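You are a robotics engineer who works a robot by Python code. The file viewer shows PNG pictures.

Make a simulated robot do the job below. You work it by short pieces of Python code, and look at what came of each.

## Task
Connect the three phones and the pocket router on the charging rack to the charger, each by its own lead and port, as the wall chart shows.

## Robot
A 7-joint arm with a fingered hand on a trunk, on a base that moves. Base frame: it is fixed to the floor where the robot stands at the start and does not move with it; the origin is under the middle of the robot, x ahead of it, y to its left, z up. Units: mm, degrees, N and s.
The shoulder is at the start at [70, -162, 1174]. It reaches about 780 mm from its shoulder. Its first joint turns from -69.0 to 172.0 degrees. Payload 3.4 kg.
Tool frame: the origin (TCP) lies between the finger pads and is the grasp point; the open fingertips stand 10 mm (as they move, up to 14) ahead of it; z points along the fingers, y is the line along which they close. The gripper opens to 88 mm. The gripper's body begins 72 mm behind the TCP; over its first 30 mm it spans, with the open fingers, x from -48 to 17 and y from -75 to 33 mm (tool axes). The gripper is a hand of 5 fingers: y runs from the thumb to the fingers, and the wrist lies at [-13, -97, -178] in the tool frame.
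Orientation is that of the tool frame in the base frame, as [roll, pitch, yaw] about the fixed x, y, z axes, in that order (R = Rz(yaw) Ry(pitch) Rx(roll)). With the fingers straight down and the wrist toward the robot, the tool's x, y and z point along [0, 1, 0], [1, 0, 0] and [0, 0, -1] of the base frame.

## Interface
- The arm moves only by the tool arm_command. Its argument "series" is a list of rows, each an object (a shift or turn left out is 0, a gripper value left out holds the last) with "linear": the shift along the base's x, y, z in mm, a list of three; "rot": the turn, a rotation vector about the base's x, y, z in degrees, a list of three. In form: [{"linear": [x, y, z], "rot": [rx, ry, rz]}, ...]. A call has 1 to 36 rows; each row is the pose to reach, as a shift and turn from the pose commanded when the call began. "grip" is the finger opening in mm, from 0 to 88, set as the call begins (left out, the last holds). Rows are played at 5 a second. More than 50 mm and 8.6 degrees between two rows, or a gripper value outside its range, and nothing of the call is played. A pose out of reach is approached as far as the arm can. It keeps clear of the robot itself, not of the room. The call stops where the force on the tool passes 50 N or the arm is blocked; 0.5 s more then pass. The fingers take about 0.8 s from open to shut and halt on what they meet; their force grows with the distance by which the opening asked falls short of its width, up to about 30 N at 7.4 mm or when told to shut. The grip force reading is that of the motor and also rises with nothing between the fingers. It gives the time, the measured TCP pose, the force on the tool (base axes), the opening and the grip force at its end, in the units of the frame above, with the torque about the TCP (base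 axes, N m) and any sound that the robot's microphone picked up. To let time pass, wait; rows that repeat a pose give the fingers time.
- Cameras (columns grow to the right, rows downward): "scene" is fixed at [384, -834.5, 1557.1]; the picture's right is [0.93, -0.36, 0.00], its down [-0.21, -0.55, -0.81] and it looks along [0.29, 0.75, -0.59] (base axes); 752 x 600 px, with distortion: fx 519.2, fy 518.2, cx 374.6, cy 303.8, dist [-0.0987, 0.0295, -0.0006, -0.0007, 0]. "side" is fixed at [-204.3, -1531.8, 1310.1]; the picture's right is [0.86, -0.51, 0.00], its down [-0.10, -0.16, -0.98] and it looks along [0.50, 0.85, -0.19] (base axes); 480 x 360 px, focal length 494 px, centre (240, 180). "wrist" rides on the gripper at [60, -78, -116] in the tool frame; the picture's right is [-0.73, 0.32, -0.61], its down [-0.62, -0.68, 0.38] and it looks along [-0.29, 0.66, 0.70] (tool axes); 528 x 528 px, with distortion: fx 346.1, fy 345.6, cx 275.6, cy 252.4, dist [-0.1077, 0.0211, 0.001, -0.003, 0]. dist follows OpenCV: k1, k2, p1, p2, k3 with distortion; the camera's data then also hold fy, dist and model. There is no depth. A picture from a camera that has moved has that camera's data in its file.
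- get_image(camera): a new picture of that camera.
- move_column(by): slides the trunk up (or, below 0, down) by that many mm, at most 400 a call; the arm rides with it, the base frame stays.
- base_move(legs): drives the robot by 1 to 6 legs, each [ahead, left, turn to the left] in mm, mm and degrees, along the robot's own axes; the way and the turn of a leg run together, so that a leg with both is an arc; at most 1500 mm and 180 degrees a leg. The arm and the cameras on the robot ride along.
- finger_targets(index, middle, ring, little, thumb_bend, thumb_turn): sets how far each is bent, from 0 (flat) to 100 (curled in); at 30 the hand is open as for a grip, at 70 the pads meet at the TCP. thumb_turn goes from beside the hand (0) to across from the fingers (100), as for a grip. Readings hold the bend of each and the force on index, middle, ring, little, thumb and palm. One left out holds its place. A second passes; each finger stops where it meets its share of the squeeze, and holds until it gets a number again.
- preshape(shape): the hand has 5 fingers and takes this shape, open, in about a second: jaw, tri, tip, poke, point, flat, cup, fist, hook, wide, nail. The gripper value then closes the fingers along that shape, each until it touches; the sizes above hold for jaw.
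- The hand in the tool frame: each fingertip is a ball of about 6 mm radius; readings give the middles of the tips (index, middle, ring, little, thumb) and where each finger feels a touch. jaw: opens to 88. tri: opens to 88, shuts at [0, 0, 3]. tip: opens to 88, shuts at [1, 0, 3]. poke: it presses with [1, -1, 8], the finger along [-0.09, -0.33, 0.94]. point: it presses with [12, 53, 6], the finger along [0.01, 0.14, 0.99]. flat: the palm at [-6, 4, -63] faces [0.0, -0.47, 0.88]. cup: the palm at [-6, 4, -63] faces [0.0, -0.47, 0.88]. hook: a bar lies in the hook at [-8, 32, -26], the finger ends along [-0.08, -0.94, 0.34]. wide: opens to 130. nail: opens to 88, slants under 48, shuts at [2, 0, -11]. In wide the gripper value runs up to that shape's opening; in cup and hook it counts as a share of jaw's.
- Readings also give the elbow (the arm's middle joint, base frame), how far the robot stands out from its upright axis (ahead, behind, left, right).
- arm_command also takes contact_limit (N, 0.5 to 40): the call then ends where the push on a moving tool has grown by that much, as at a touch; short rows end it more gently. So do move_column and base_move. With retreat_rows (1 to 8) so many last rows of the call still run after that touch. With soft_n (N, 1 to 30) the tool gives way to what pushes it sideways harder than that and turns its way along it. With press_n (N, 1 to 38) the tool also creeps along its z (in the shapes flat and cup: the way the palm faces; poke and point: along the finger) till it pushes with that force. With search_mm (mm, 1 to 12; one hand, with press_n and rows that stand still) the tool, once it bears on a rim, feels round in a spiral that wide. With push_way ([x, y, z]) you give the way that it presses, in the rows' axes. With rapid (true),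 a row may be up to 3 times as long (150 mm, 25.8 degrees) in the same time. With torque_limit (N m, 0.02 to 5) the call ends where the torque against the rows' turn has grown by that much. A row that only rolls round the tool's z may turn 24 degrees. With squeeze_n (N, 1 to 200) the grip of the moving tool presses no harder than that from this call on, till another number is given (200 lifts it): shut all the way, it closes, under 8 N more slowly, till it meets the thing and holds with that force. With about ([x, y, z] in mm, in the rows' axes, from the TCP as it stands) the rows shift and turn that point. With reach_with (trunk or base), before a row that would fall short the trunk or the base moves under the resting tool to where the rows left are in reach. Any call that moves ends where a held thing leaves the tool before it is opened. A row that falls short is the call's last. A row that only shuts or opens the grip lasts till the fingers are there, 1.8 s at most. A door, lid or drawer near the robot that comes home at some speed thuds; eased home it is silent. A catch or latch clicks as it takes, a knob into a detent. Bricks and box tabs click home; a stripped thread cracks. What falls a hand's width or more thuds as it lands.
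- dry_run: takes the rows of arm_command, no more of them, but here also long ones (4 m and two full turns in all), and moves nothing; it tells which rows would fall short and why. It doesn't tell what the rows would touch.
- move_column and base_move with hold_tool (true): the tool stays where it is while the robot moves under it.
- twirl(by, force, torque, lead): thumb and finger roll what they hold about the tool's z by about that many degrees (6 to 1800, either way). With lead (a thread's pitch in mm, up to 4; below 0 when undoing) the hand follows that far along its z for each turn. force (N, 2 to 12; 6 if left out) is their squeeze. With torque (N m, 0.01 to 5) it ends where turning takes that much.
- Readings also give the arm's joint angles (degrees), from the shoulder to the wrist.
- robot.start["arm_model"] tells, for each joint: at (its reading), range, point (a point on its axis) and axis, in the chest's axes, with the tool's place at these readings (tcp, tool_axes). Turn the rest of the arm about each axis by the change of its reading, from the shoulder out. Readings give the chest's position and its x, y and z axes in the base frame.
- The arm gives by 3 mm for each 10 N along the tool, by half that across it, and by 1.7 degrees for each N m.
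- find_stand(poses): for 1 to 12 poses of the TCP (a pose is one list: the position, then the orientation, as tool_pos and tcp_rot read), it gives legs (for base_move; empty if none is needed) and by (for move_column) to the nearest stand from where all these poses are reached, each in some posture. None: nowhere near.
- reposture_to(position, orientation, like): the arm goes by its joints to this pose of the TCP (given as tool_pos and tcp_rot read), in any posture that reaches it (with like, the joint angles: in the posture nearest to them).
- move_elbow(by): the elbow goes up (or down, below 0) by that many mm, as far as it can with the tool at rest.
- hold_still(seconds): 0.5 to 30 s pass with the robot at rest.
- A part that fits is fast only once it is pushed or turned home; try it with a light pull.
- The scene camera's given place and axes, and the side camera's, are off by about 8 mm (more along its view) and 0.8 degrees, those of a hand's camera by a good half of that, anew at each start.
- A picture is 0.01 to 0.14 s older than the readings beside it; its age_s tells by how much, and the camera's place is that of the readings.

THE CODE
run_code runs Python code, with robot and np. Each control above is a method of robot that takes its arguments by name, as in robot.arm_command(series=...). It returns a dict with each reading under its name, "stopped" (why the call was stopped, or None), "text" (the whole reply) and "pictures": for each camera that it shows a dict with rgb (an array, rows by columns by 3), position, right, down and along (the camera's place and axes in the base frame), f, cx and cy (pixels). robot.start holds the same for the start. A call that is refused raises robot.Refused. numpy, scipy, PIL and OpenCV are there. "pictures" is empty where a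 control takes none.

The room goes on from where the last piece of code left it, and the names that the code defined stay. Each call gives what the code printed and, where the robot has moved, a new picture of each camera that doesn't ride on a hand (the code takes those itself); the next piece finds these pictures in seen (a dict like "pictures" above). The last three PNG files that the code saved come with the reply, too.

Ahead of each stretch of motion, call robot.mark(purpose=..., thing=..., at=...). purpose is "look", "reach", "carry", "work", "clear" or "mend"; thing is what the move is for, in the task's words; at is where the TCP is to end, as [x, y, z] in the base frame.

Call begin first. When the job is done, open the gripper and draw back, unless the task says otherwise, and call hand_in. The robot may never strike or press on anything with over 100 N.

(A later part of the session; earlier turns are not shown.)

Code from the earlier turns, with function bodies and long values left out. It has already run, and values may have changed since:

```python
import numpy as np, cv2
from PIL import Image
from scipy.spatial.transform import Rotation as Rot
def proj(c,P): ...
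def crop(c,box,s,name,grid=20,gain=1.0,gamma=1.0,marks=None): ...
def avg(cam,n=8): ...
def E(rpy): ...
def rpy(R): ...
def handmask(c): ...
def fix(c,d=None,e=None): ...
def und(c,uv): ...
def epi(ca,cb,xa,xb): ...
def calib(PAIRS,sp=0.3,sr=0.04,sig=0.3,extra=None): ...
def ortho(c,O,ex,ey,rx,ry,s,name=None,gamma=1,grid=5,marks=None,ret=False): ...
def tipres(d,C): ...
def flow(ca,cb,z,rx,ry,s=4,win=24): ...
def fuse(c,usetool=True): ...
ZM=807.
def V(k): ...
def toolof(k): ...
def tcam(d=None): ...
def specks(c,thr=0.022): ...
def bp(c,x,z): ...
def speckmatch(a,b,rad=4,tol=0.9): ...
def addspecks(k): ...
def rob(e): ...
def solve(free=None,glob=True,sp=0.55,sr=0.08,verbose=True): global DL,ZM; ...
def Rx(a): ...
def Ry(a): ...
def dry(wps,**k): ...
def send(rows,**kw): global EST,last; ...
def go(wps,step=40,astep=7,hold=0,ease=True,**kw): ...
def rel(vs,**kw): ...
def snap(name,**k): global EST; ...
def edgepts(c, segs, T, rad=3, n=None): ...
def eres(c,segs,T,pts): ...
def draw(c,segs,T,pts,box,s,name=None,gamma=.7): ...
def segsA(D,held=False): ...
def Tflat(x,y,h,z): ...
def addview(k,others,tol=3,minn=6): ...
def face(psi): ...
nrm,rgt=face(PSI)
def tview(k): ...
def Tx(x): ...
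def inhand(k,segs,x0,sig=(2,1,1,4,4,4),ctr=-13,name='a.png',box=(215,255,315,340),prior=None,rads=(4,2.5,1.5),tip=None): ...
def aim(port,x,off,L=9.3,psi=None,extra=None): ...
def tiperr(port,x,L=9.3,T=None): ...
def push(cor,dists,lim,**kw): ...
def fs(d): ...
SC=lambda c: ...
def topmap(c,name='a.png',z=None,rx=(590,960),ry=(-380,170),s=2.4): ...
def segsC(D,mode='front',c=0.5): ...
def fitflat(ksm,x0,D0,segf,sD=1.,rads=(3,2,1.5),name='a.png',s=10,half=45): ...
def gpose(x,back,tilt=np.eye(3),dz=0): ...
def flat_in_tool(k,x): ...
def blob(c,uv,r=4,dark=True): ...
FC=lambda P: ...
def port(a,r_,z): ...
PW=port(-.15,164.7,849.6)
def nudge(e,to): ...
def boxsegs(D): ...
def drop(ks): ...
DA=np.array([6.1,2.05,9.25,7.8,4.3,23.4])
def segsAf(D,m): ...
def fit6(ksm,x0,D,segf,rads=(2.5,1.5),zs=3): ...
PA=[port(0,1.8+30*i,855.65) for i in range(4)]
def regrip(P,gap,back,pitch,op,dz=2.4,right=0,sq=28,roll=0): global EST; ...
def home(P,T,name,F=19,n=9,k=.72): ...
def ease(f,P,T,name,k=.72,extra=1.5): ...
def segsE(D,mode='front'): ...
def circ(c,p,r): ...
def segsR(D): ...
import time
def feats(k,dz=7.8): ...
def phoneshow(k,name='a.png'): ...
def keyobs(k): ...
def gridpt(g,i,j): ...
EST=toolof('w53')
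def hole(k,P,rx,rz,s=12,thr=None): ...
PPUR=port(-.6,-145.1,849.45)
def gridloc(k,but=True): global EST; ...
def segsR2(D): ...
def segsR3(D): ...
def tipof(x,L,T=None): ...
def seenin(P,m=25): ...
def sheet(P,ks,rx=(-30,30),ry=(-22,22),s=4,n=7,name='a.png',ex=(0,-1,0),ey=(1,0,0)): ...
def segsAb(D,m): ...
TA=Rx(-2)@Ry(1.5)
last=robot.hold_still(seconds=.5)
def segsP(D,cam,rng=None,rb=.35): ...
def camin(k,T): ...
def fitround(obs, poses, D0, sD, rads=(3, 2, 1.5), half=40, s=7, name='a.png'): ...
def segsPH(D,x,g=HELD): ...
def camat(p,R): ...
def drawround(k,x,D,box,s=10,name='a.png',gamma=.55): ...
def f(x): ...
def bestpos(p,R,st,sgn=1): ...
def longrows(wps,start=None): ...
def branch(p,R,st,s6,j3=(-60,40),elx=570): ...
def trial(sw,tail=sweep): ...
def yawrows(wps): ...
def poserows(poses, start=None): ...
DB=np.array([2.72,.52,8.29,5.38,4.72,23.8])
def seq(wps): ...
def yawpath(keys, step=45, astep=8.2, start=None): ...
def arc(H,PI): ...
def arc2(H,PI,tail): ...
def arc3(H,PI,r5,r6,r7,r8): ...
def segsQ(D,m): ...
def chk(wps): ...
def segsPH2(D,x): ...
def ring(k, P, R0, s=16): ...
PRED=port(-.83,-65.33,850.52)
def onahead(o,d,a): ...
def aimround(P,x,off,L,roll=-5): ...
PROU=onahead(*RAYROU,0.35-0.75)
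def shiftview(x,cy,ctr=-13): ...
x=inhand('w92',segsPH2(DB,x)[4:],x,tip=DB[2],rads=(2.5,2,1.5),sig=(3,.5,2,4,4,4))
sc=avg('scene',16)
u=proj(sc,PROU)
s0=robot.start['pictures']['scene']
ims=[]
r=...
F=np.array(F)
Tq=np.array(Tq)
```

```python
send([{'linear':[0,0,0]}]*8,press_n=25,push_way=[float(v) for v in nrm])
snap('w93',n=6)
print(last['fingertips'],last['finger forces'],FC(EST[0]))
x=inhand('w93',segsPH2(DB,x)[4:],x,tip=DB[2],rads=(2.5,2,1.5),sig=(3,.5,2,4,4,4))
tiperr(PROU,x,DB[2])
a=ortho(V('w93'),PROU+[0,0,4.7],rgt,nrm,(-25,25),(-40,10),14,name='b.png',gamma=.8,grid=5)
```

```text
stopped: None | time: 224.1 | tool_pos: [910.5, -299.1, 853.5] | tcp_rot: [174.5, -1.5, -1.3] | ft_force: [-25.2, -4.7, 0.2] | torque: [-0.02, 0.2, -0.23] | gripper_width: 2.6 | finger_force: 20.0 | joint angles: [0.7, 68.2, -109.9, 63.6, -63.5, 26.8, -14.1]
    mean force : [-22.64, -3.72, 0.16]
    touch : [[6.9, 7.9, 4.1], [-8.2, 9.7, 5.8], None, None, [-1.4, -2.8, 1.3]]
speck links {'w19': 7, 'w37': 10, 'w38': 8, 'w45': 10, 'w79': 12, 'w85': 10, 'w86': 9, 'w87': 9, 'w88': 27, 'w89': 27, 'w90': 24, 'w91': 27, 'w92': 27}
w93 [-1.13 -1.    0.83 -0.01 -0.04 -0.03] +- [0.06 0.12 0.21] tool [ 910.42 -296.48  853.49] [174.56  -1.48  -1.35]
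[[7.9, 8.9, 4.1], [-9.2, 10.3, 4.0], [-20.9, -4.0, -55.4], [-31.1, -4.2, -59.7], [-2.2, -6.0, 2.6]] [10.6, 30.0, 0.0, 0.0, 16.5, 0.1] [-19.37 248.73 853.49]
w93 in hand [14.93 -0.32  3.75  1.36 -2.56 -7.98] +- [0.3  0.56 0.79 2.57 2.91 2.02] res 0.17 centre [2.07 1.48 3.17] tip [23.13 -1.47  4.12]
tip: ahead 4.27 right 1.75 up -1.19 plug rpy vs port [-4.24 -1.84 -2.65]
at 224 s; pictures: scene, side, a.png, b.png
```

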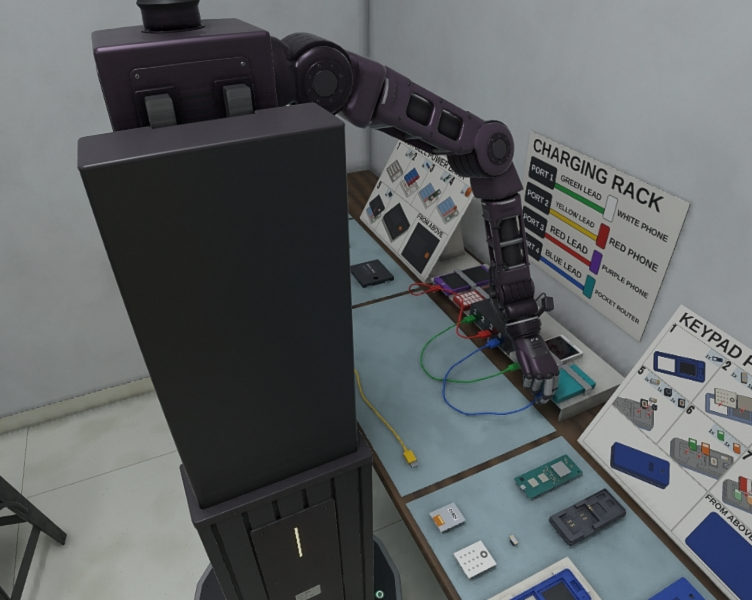

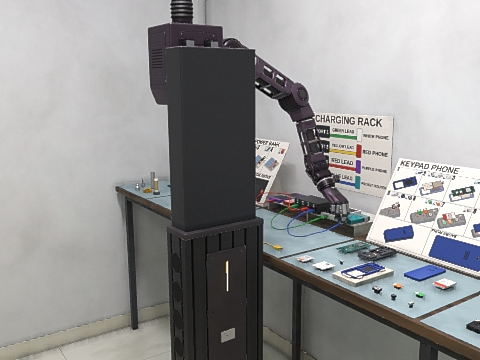

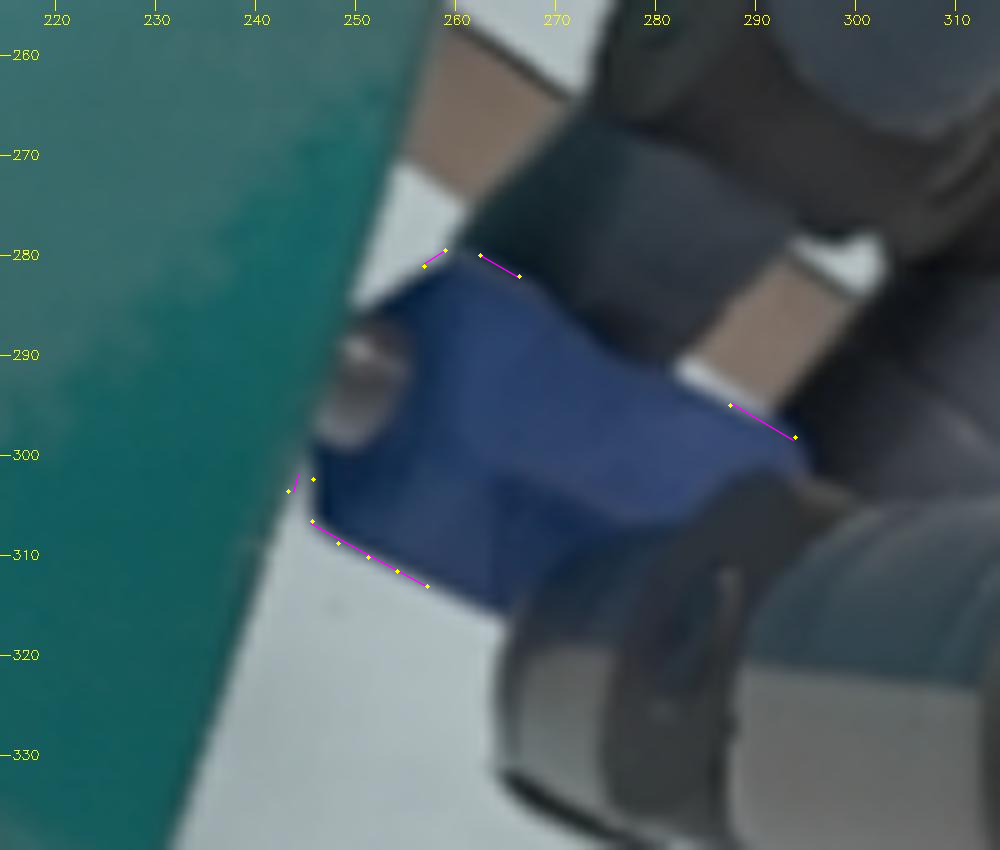

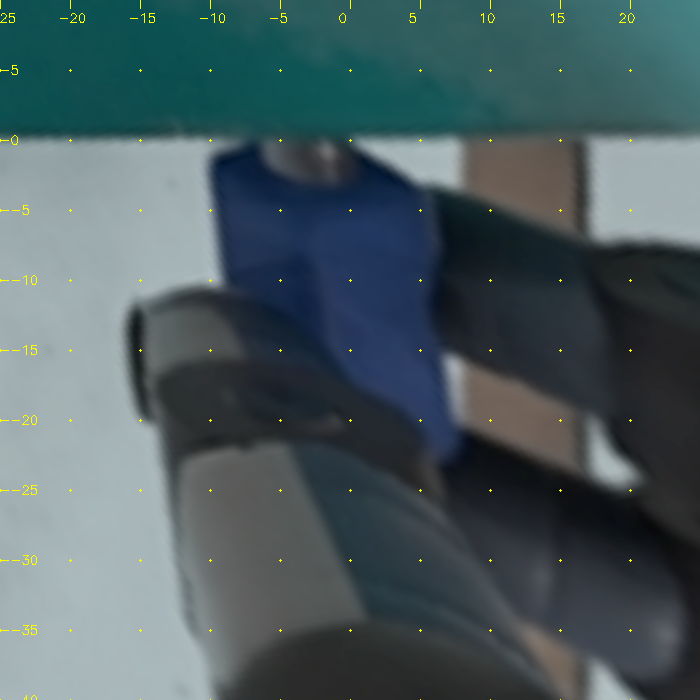

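```python
d=-3.5*rgt+np.array([0,0,1.2])
rows=[{'linear':[round(float(a),2) for a in d*t]} for t in (.2,.4,.6,.8,1,1,1,1)]
send(rows,press_n=18,push_way=[float(v) for v in nrm])
snap('w94',n=6)
print(last['fingertips'],last['finger forces'],FC(EST[0]))
a=ortho(V('w94'),PROU+[0,0,4.7],rgt,nrm,(-25,25),(-40,10),14,name='b.png',gamma=.8,grid=5)
crop(V('w94'),(215,255,315,340),10,'a.png',grid=10,gamma=.7)
```

```text
stopped: None | time: 225.8 | tool_pos: [910.8, -295.4, 854.1] | tcp_rot: [174.6, -1.6, -1.2] | ft_force: [-17.7, -6.8, -2.1] | torque: [-0.07, 0.18, -0.18] | gripper_width: 2.5 | finger_force: 20.4 | joint angles: [2.2, 68.7, -111.1, 65.3, -65.8, 26.6, -11.3]
    mean force : [-17.8, -7.33, -2.17]
    touch : [[6.5, 8.1, 4.1], [-8.7, 9.6, 5.6], None, None, [-0.3, -0.7, 1.8]]
speck links {'w19': 7, 'w37': 12, 'w38': 11, 'w45': 10, 'w46': 6, 'w47': 6, 'w66': 8, 'w67': 8, 'w79': 14, 'w84': 7, 'w85': 10, 'w86': 9, 'w87': 10, 'w88': 29, 'w89': 30, 'w90': 26, 'w91': 30, 'w92': 28, 'w93': 27}
w94 [-0.53 -0.03 -0.41  0.06  0.17  0.01] +- [0.05 0.09 0.16] tool [ 909.37 -294.05  853.95] [174.65  -1.46  -1.22]
[[8.7, 11.5, 4.7], [-9.2, 10.3, 4.0], [-20.9, -4.0, -55.4], [-31.1, -4.2, -59.7], [0.2, -4.8, 1.9]] [12.6, 25.3, 0.1, 0.0, 15.3, 0.0] [-20.27 246.23 853.95]
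at 226 s; pictures: scene, side, b.png, a.png
```

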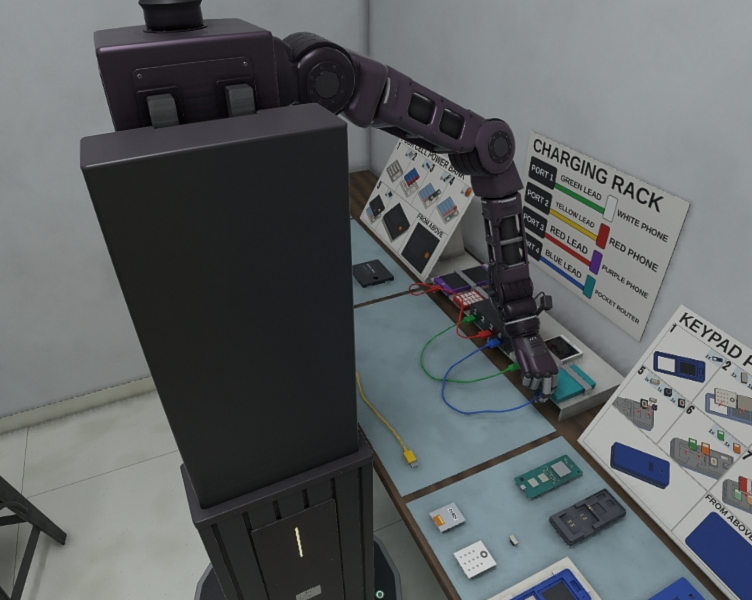

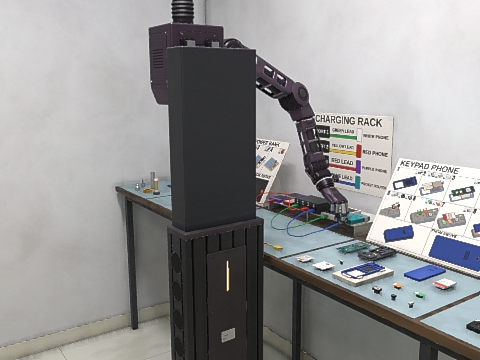

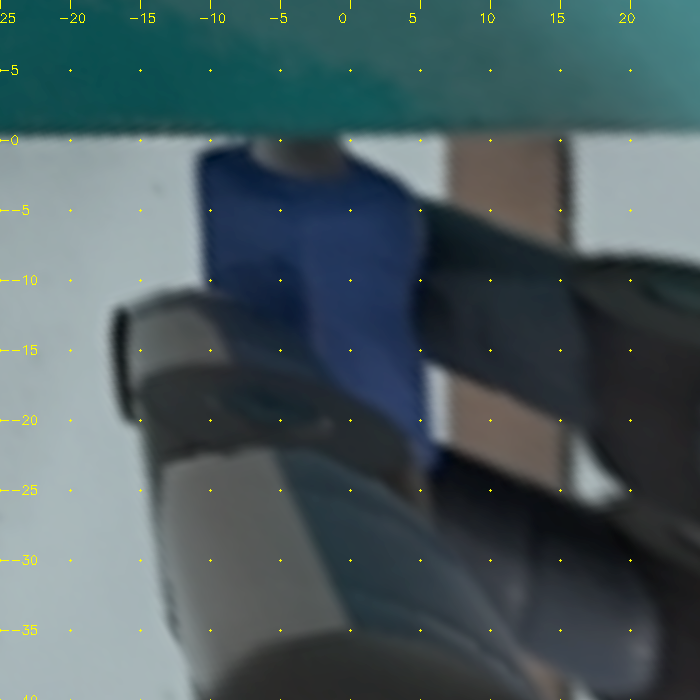

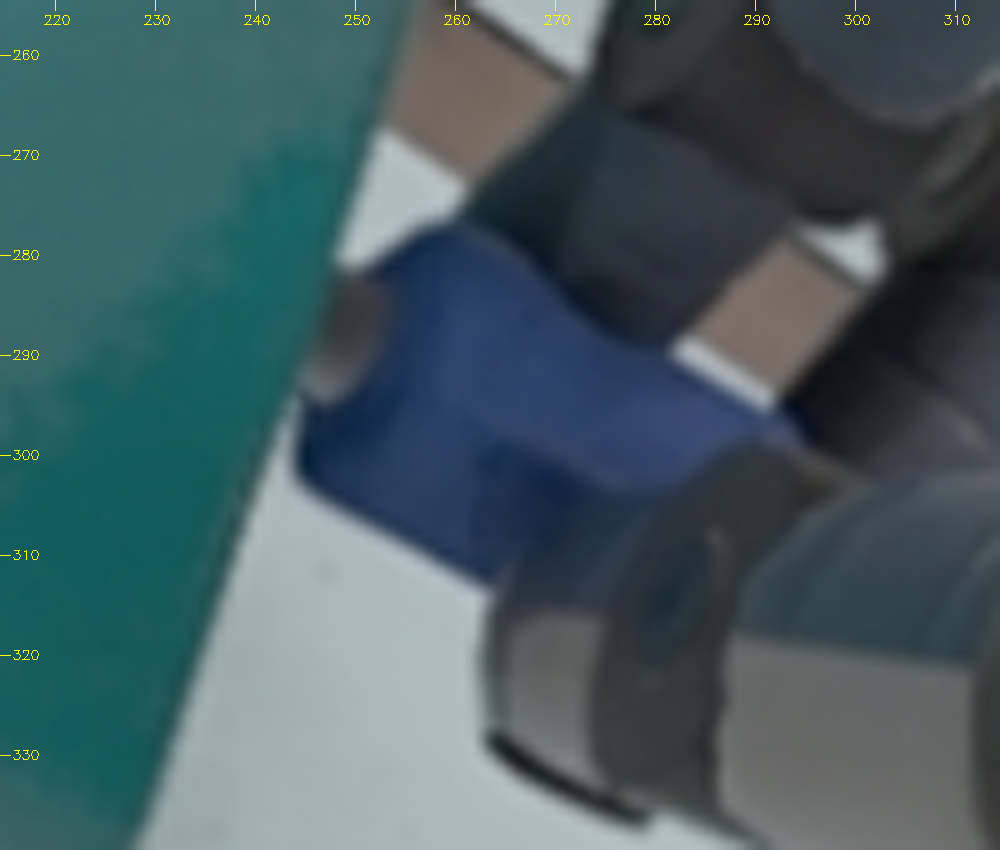

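```python
def wrench(r=None):
    F=np.array(last['ft_force']); T=np.array(last['torque'])*1000-np.array([5,0,-10])
    M=T-np.cross(r,F); print('F ahead %.1f right %.1f up %.1f'%(F@nrm,F@rgt,F[2]),' couple from socket: roll %.0f nose-down %.0f ccw %.0f'%(M@nrm,-M@rgt,M[2]))
def aboutrows(c,rv,d,ts):
    rows=[]
    for t in ts:
        R=Rot.from_rotvec(np.radians(np.array(rv)*t)).as_matrix()
        rows.append({'linear':[round(float(a),2) for a in c-R@c+np.array(d)*t],'rot':[round(float(a),3) for a in np.array(rv)*t]})
    return rows
c=PROU+2*nrm-EST[0]; wrench(c)
send(aboutrows(c,-4*rgt+np.array([0,0,-2]),1.0*rgt,(.2,.4,.6,.8,1,1,1,1)),press_n=23,push_way=[float(v) for v in nrm])
snap('w95',n=6); wrench(PROU+2*nrm-EST[0])
print(last['fingertips'],last['finger forces'],FC(EST[0]))
a=ortho(V('w95'),PROU+[0,0,4.7],rgt,nrm,(-25,25),(-40,10),14,name='b.png',gamma=.8,grid=5)
crop(V('w95'),(215,255,315,340),10,'a.png',grid=10,gamma=.7)
```

```text
F ahead -18.1 right 5.6 up -2.1  couple from socket: roll -50 nose-down 86 ccw -15
stopped: None | time: 227.8 | tool_pos: [914.3, -294.0, 855.4] | tcp_rot: [174.4, 2.5, -3.5] | ft_force: [-22.2, -4.0, -1.7] | torque: [-0.04, 0.19, -0.24] | gripper_width: 2.5 | finger_force: 20.0 | joint angles: [-3.7, 68.4, -103.0, 59.0, -53.2, 32.3, -28.0]
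    mean force : [-19.63, -4.3, -0.95]
    touch : [[6.9, 7.8, 3.6], [-8.0, 9.1, 6.4], None, None, [0.8, -1.2, 2.0]]
    heard : snap
speck links {'w37': 12, 'w38': 13, 'w45': 7, 'w66': 7, 'w67': 7, 'w79': 11, 'w84': 8, 'w85': 7, 'w86': 6, 'w87': 7, 'w88': 24, 'w89': 25, 'w90': 25, 'w91': 25, 'w92': 22, 'w93': 20, 'w94': 24}
w95 [-0.46  0.9  -0.23 -0.01  0.1   0.06] +- [0.08 0.12 0.2 ] tool [ 913.75 -292.48  855.57] [174.43   2.59  -3.43]
F ahead -22.4 right 2.6 up -1.7  couple from socket: roll -26 nose-down 61 ccw -118
[[8.7, 11.5, 4.7], [-9.2, 10.3, 4.0], [-20.9, -4.0, -55.4], [-31.1, -4.2, -59.7], [0.2, -4.8, 1.9]] [12.2, 27.9, 0.0, 0.1, 16.4, 0.0] [-15.79 244.95 855.57]
at 228 s; pictures: scene, side, b.png, a.png
```

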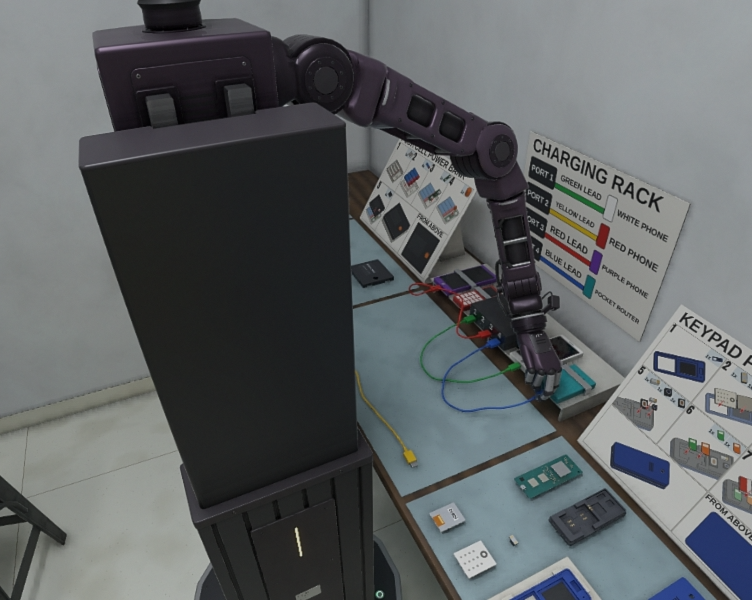

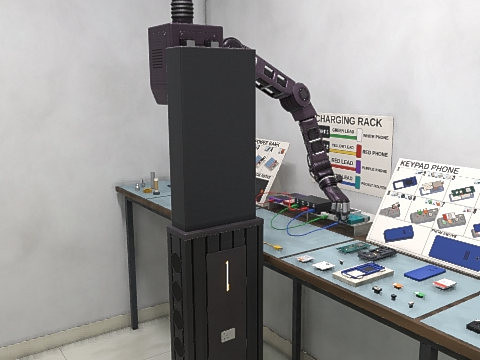

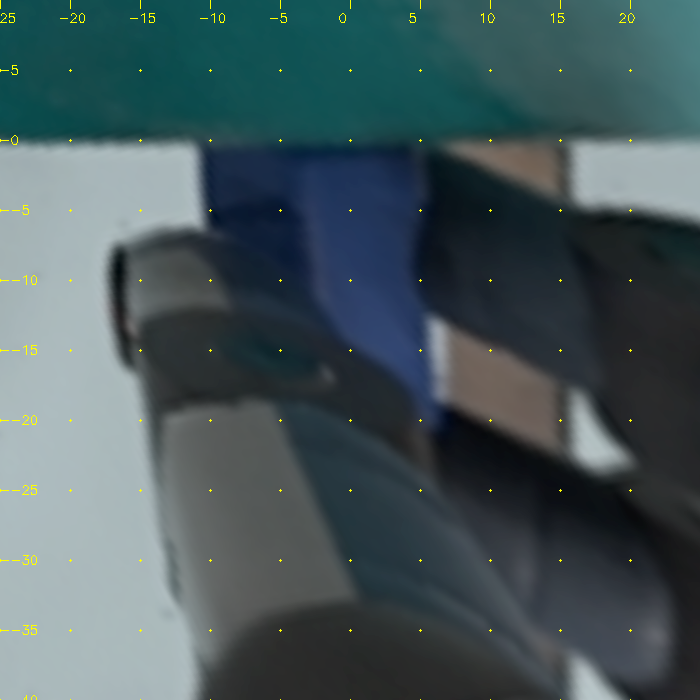

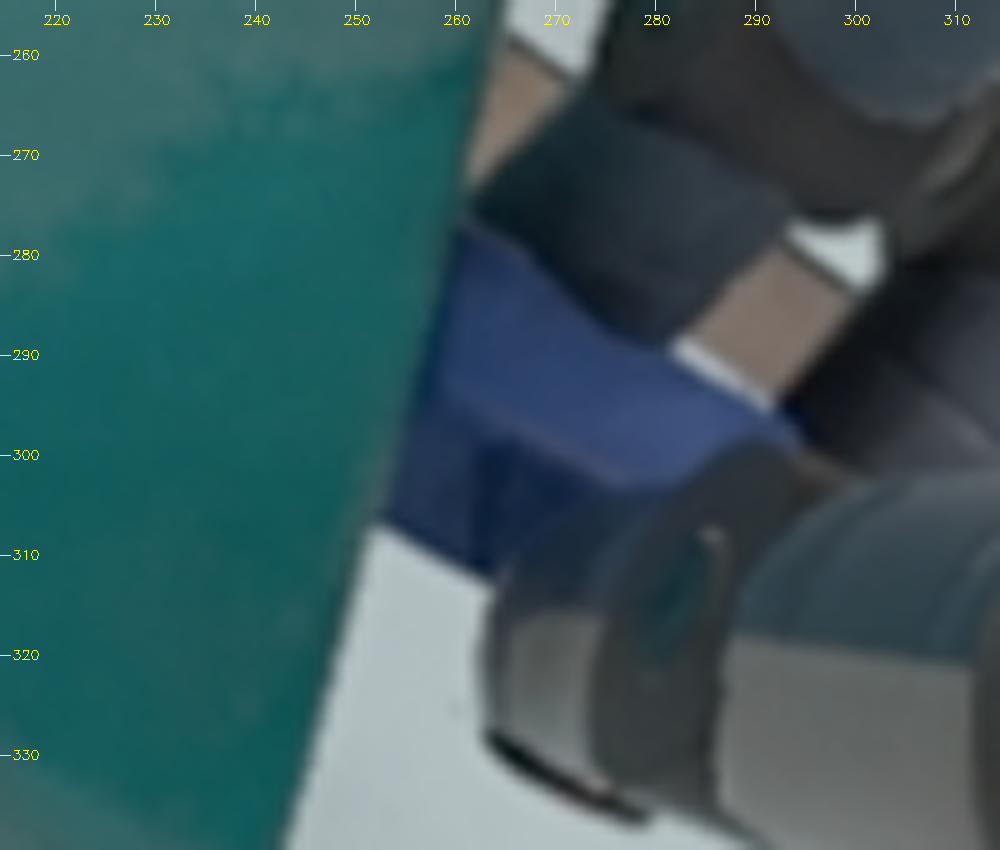

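```python
robot.mark(purpose='clear',thing='blue lead round plug',at=[float(v) for v in EST[0]-14*nrm+[0,0,35]])
rel([-8.0*t*nrm+1.2*t*rgt for t in (.3,.65,1)])
print(last['fingertips'],last['finger forces'])
sc=SC(avg('scene',8)); topmap(sc,'a.png')
```

```text
stopped: None | time: 228.6 | tool_pos: [913.2, -294.4, 856.1] | tcp_rot: [174.5, 2.2, -3.2] | ft_force: [-11.4, -1.4, -1.3] | torque: [-0.02, 0.05, -0.12] | gripper_width: 2.2 | finger_force: 20.0 | joint angles: [-2.9, 68.9, -104.1, 60.9, -55.0, 30.9, -25.6]
    touch : [[8.3, 7.2, 4.4], [-7.3, 8.5, 5.9], None, None, [0.1, -1.0, 3.1]]
[[8.7, 11.5, 4.7], [-9.3, 9.6, 4.2], [-20.9, -4.0, -55.4], [-31.1, -4.2, -59.7], [-0.1, -4.5, 2.3]] [11.6, 20.3, 0.0, 0.0, 18.1, 0.0]
at 229 s; pictures: scene, side, a.png
```

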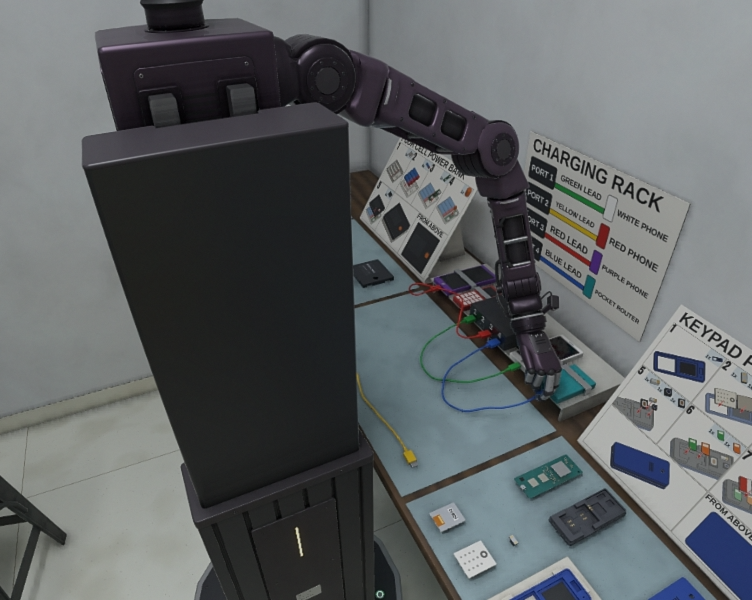

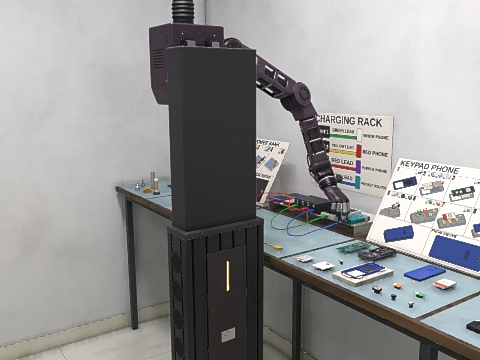

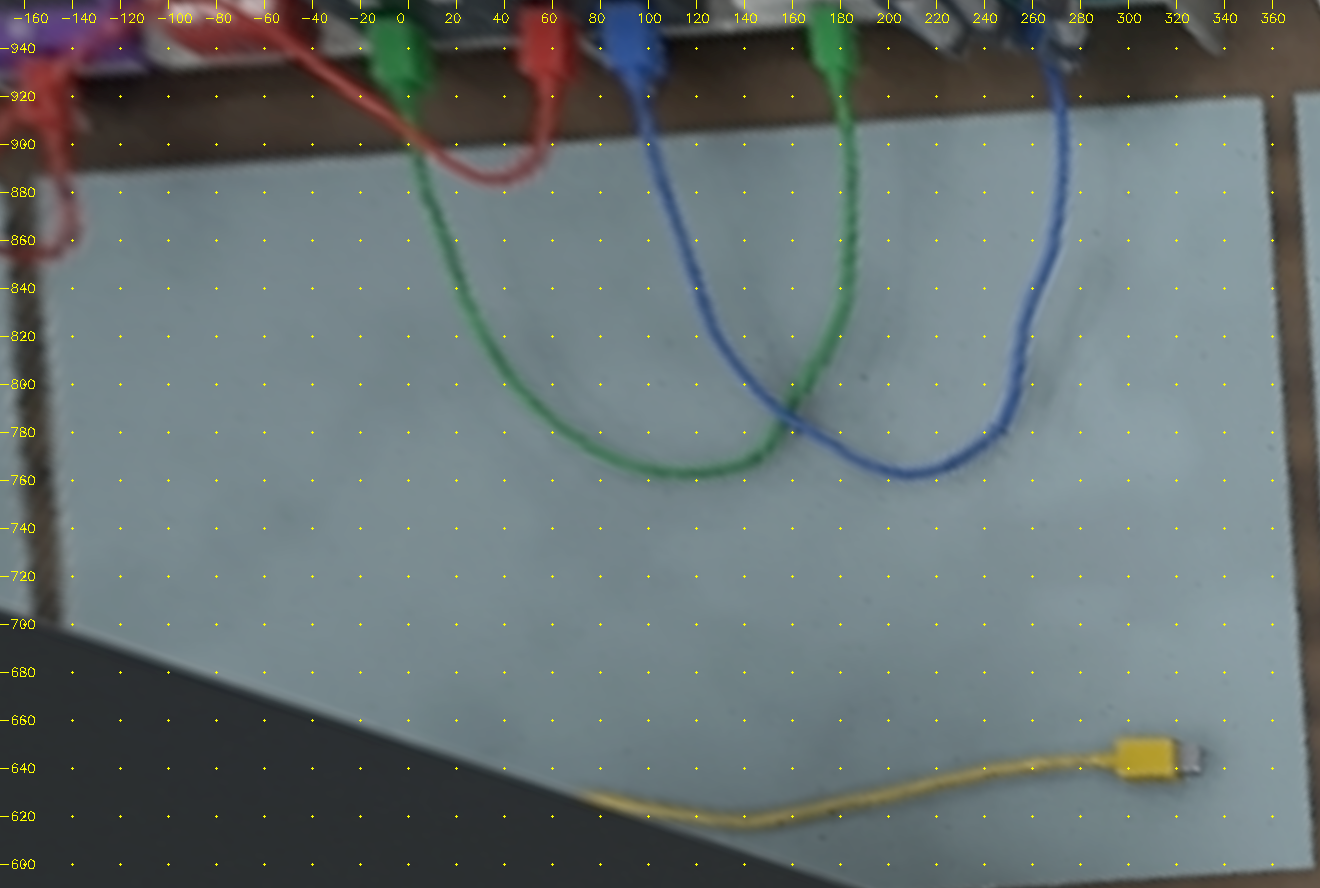

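```python
rel([-5.5*t*nrm+0.8*t*rgt for t in (.5,1)])
if -np.dot(last['ft_force'],nrm)<7.5:
    b=-nrm; u=np.array([0,0,1.])
    rel([0*b,1*b,2.5*b+1*u,4*b+7*u,8*b+20*u,16*b+34*u],grip=27)
    snap('w96',n=6)
    a=ortho(V('w96'),PROU+[0,0,4.7],rgt,nrm,(-35,35),(-50,15),12,name='b.png',gamma=.8,grid=5)
    Image.fromarray(V('w96')['rgb']).resize((1056,1056),Image.BICUBIC).save('a.png')
    print(seenin([644,-307,808],30))
```

```text
stopped: None | time: 229.2 | tool_pos: [912.4, -293.7, 854.6] | tcp_rot: [174.8, 1.8, -3.1] | ft_force: [-2.4, 0.8, -0.3] | torque: [0.01, 0.07, -0.03] | gripper_width: 2.2 | finger_force: 20.4 | joint angles: [-2.3, 69.3, -105.2, 62.5, -56.8, 29.6, -23.2]
    touch : [[7.7, 7.9, 4.1], [-6.7, 7.6, 5.5], None, None, [0.5, -2.4, 3.0]]
stopped: None | time: 231.5 | tool_pos: [897.9, -296.5, 889.8] | tcp_rot: [174.8, 1.6, -2.9] | ft_force: [0.2, 0.0, -0.5] | torque: [0.01, 0.01, -0.02] | gripper_width: 28.2 | finger_force: 0.0 | joint angles: [3.3, 76.9, -110.9, 77.3, -69.8, 25.6, -9.4]
speck links {'w15': 7, 'w16': 16, 'w17': 14, 'w19': 13, 'w20': 7, 'w37': 12, 'w38': 12, 'w44': 15, 'w45': 16, 'w46': 10, 'w47': 10, 'w48': 8, 'w49': 8, 'w50': 8, 'w66': 7, 'w67': 7, 'w79': 23, 'w84': 7, 'w85': 12, 'w86': 12, 'w87': 12, 'w88': 36, 'w89': 32, 'w90': 29, 'w91': 31, 'w92': 28, 'w93': 25, 'w94': 27, 'w95': 26}
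w96 [-1.84 -0.86 -0.73 -0.02 -0.07  0.1 ] +- [0.05 0.1  0.11] tool [ 897.69 -294.08  890.07] [174.77   1.61  -2.75]
['w0', 'w9', 'w10', 'w11', 'w12', 'w13', 'w14', 'w15', 'w16', 'w17', 'w18', 'w19', 'w20', 'w21', 'w22', 'w23', 'w24', 'w25', 'w26', 'w27', 'w35', 'w36', 'w39', 'w40', 'w41', 'w44', 'w45', 'w46', 'w47', 'w48', 'w49', 'w50', 'w66', 'w67', 'w68', 'w69', 'w70', 'w71', 'w72', 'w75', 'w79', 'w84', 'w85', 'w86', 'w87', 'w88', 'w89', 'w90', 'w91', 'w92', 'w93', 'w94', 'w95', 'w96']
at 232 s; pictures: scene, side, b.png, a.png
```

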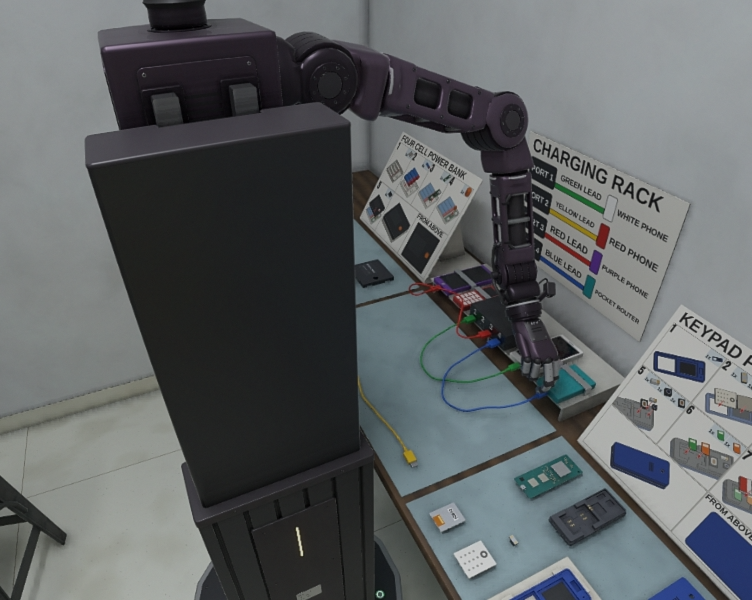

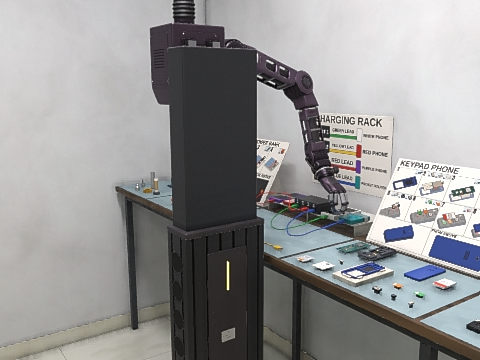

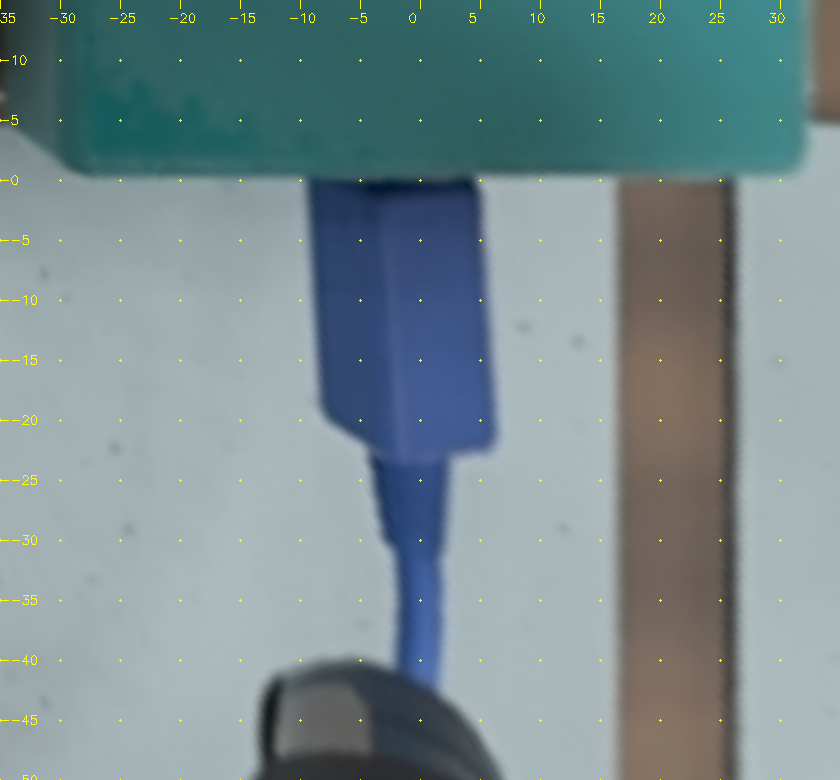

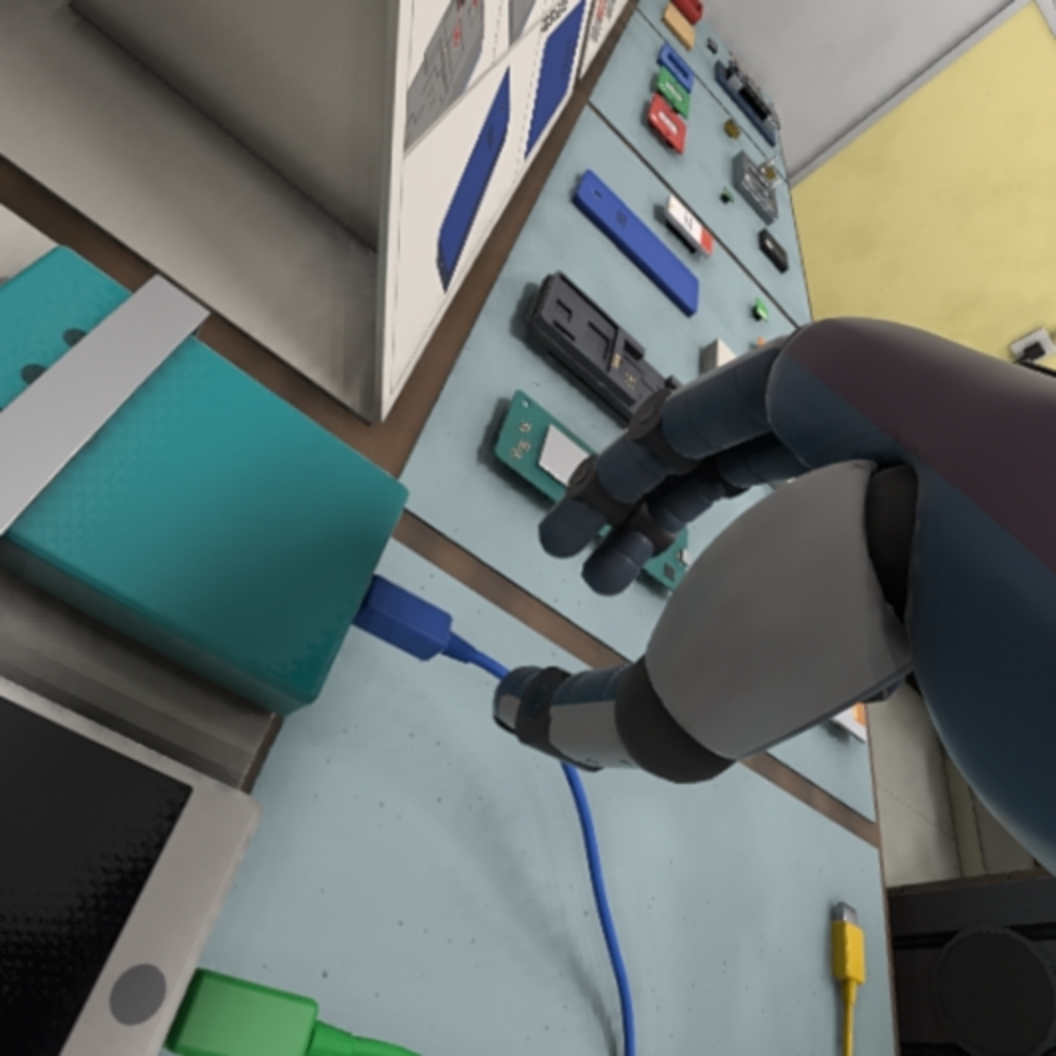

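```python
drop(['w90','w91','w92','w93','w94','w95'])
ims=[]
for k in ['w96','w88','w86','w79','w67','w50']:
    a=ortho(V(k),[644,-307,ZM+8.6],[0,-1,0],[1,0,0],(-30,30),(-20,20),8,gamma=.8,grid=5); cv2.putText(a,k,(60,50),0,.7,(0,255,255),2); ims.append(a)
Image.fromarray(np.vstack([np.hstack(ims[:3]),np.hstack(ims[3:])])).save('a.png')
print(TA, rpy(TA))
```

```text
[[ 1.    0.    0.03]
 [-0.    1.    0.03]
 [-0.03 -0.03  1.  ]] [-2.    1.5  -0.05]
at 232 s; pictures: a.png
```

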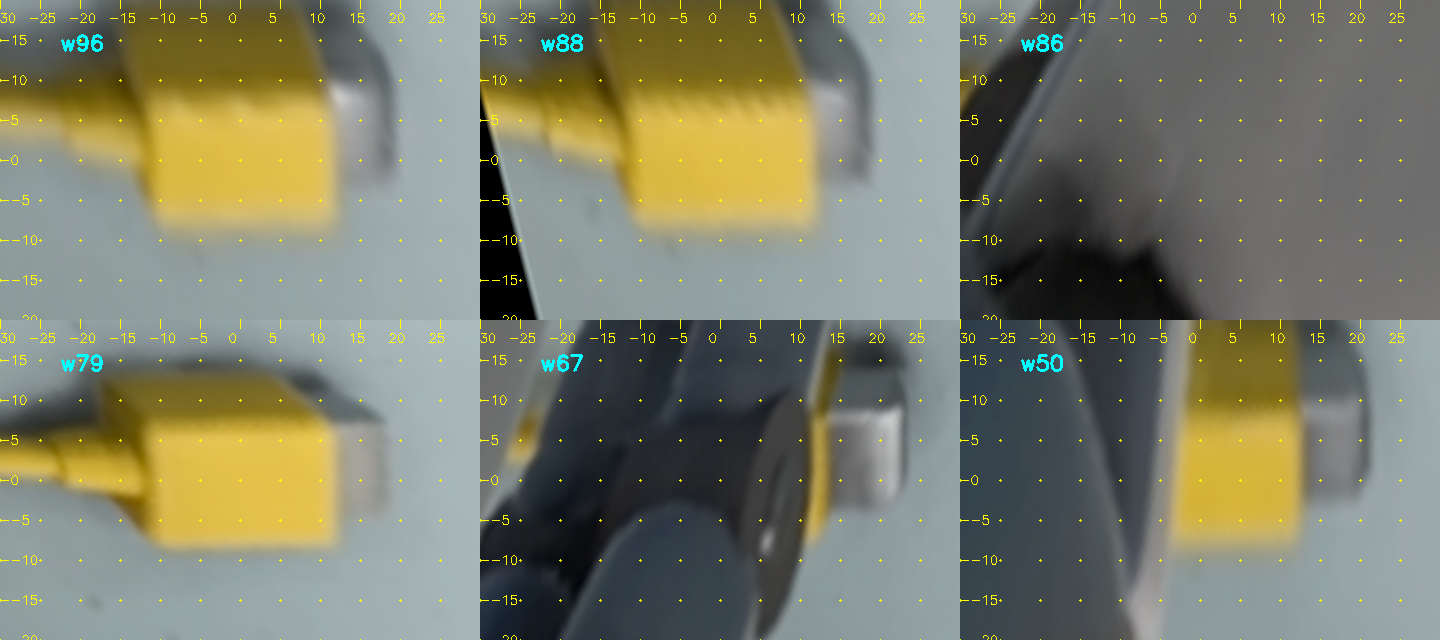

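```python
xA=np.array([643.5,-319.2,-90.])
p,R=gpose(xA,13,TA)
wps=[((780,-303,885),E([180,0,-45])),(p+[12,0,38],E([180,0,-86])@TA),(p+[0,0,16],R),(p+[0,0,4.5],R)]
if chk(wps):
    robot.mark(purpose='reach',thing='yellow lead flat plug',at=[float(v) for v in p])
    go(wps,step=38,astep=7.5,hold=1)
    snap('w97',n=6)
    xf=fitflat([('w97','f')],xA,DA,segsAf,sD=.05)
    p2,R2=gpose(xf,13,TA); print(p2,EST[0],p2-EST[0],rpy(R2),rpy(EST[1]))
```

```text
7 None
stopped: None | time: 235.5 | tool_pos: [643.6, -306.7, 816.9] | tcp_rot: [177.7, -1.3, -89.9] | ft_force: [0.0, -0.2, 0.6] | torque: [0.01, 0.02, 0.0] | gripper_width: 28.1 | finger_force: 0.1 | joint angles: [-38.7, 53.8, -63.3, 78.1, 12.5, 21.7, -29.3]
speck links {'w32': 6, 'w35': 6, 'w45': 6, 'w47': 7, 'w49': 9, 'w50': 9, 'w66': 22, 'w67': 27, 'w72': 6, 'w76': 8, 'w79': 11, 'w81': 6, 'w84': 18, 'w85': 10, 'w86': 8, 'w87': 9, 'w96': 8}
w97 [-0.26  0.55  0.75  0.01 -0.08  0.09] +- [0.1  0.04 0.07] tool [ 644.46 -305.14  817.26] [177.87  -1.33 -89.78]
flat fit [ 643.54 -318.96  -89.35    6.08    2.09    9.28    7.85    4.33   23.39] 0.08
[ 643.39 -305.97  812.6 ] [ 644.46 -305.14  817.26] [-1.07 -0.82 -4.66] [178.    -1.5  -89.29] [177.87  -1.33 -89.78]
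at 236 s; pictures: scene, side, a.png
```

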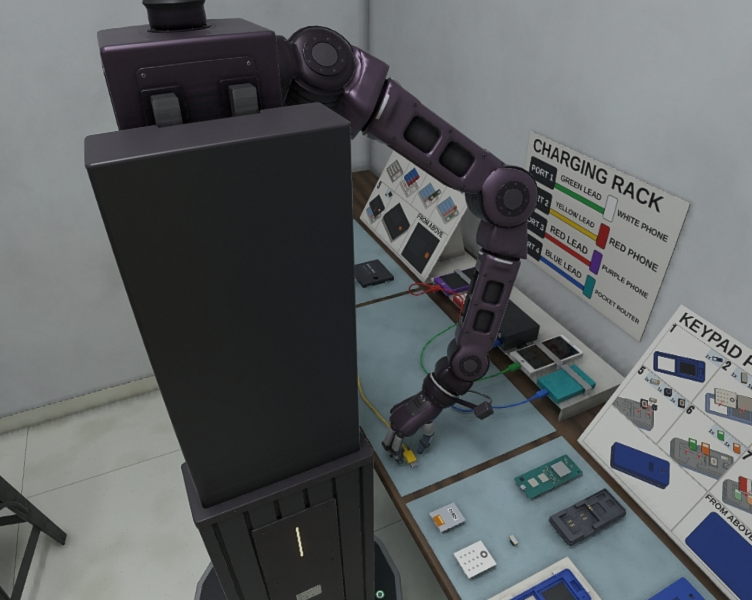

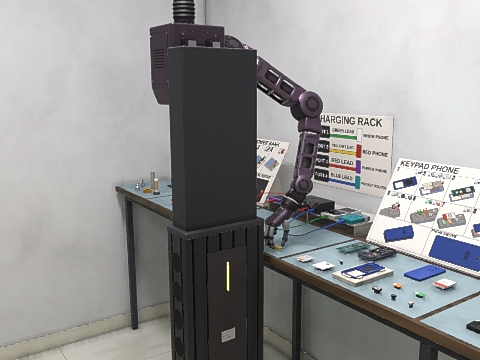

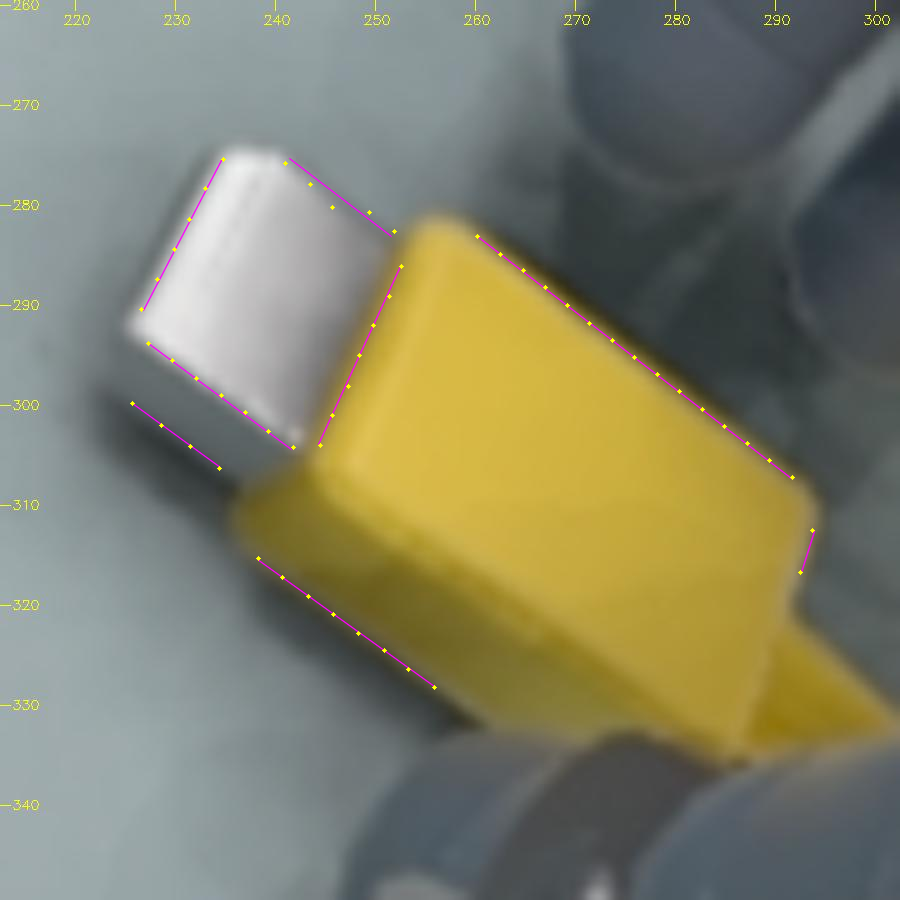

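```python
import linecache
d=(p2-EST[0]); d[:2]*=.75
rows=[{'linear':[float(v) for v in d],'rot':[0,0,.4]}]*5
send(rows,grip=0,squeeze_n=16,press_n=4)
print(last['fingertips'],last['finger forces'],last.get('touch'))
time.sleep(.4); snap('w98')
pri=flat_in_tool('w98',xf); print(pri)
xh=inhand('w98',segsA(DA,True),pri)
```

```text
stopped: None | time: 237.1 | tool_pos: [643.2, -307.4, 811.9] | tcp_rot: [177.8, -1.4, -90.0] | ft_force: [0.1, 0.0, 1.6] | torque: [-0.01, -0.05, -0.04] | gripper_width: 10.3 | finger_force: 15.6 | joint angles: [-38.0, 53.0, -63.8, 76.9, 12.2, 22.0, -28.9]
    mean force : [0.7, -0.22, 2.12]
    touch : [[8.0, 5.6, 2.5], [-8.4, 7.6, 3.4], None, None, [1.4, -9.7, 3.6]]
[[7.7, 10.1, 2.4], [-8.1, 10.6, 2.2], [-21.1, -5.7, -49.4], [-30.4, -6.0, -54.7], [0.6, -12.9, 2.1]] [8.3, 7.6, 0.0, 0.1, 17.3, 0.0] [[8.0, 5.6, 2.5], [-8.4, 7.6, 3.4], None, None, [1.4, -9.7, 3.6]]
speck links {'w32': 6, 'w35': 6, 'w36': 6, 'w45': 6, 'w47': 7, 'w49': 9, 'w50': 9, 'w66': 20, 'w67': 23, 'w72': 6, 'w76': 6, 'w79': 11, 'w84': 14, 'w85': 10, 'w86': 8, 'w87': 9, 'w96': 8, 'w97': 73}
w98 [-0.09  0.77  0.86  0.05 -0.07  0.13] +- [0.08 0.04 0.06] tool [ 643.41 -305.58  812.9 ] [177.89  -1.35 -89.78]
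[13.26 -0.29  5.77  2.12 -1.33 -0.48]
w98 in hand [12.87 -1.24  5.33  5.5  -2.85  0.57] +- [0.23 0.37 0.54 0.67 1.03 0.66] res 0.11 centre [-0.11 -1.37  4.69] tip [22.16 -1.15  5.8 ]
at 237 s; pictures: scene, side, a.png
```

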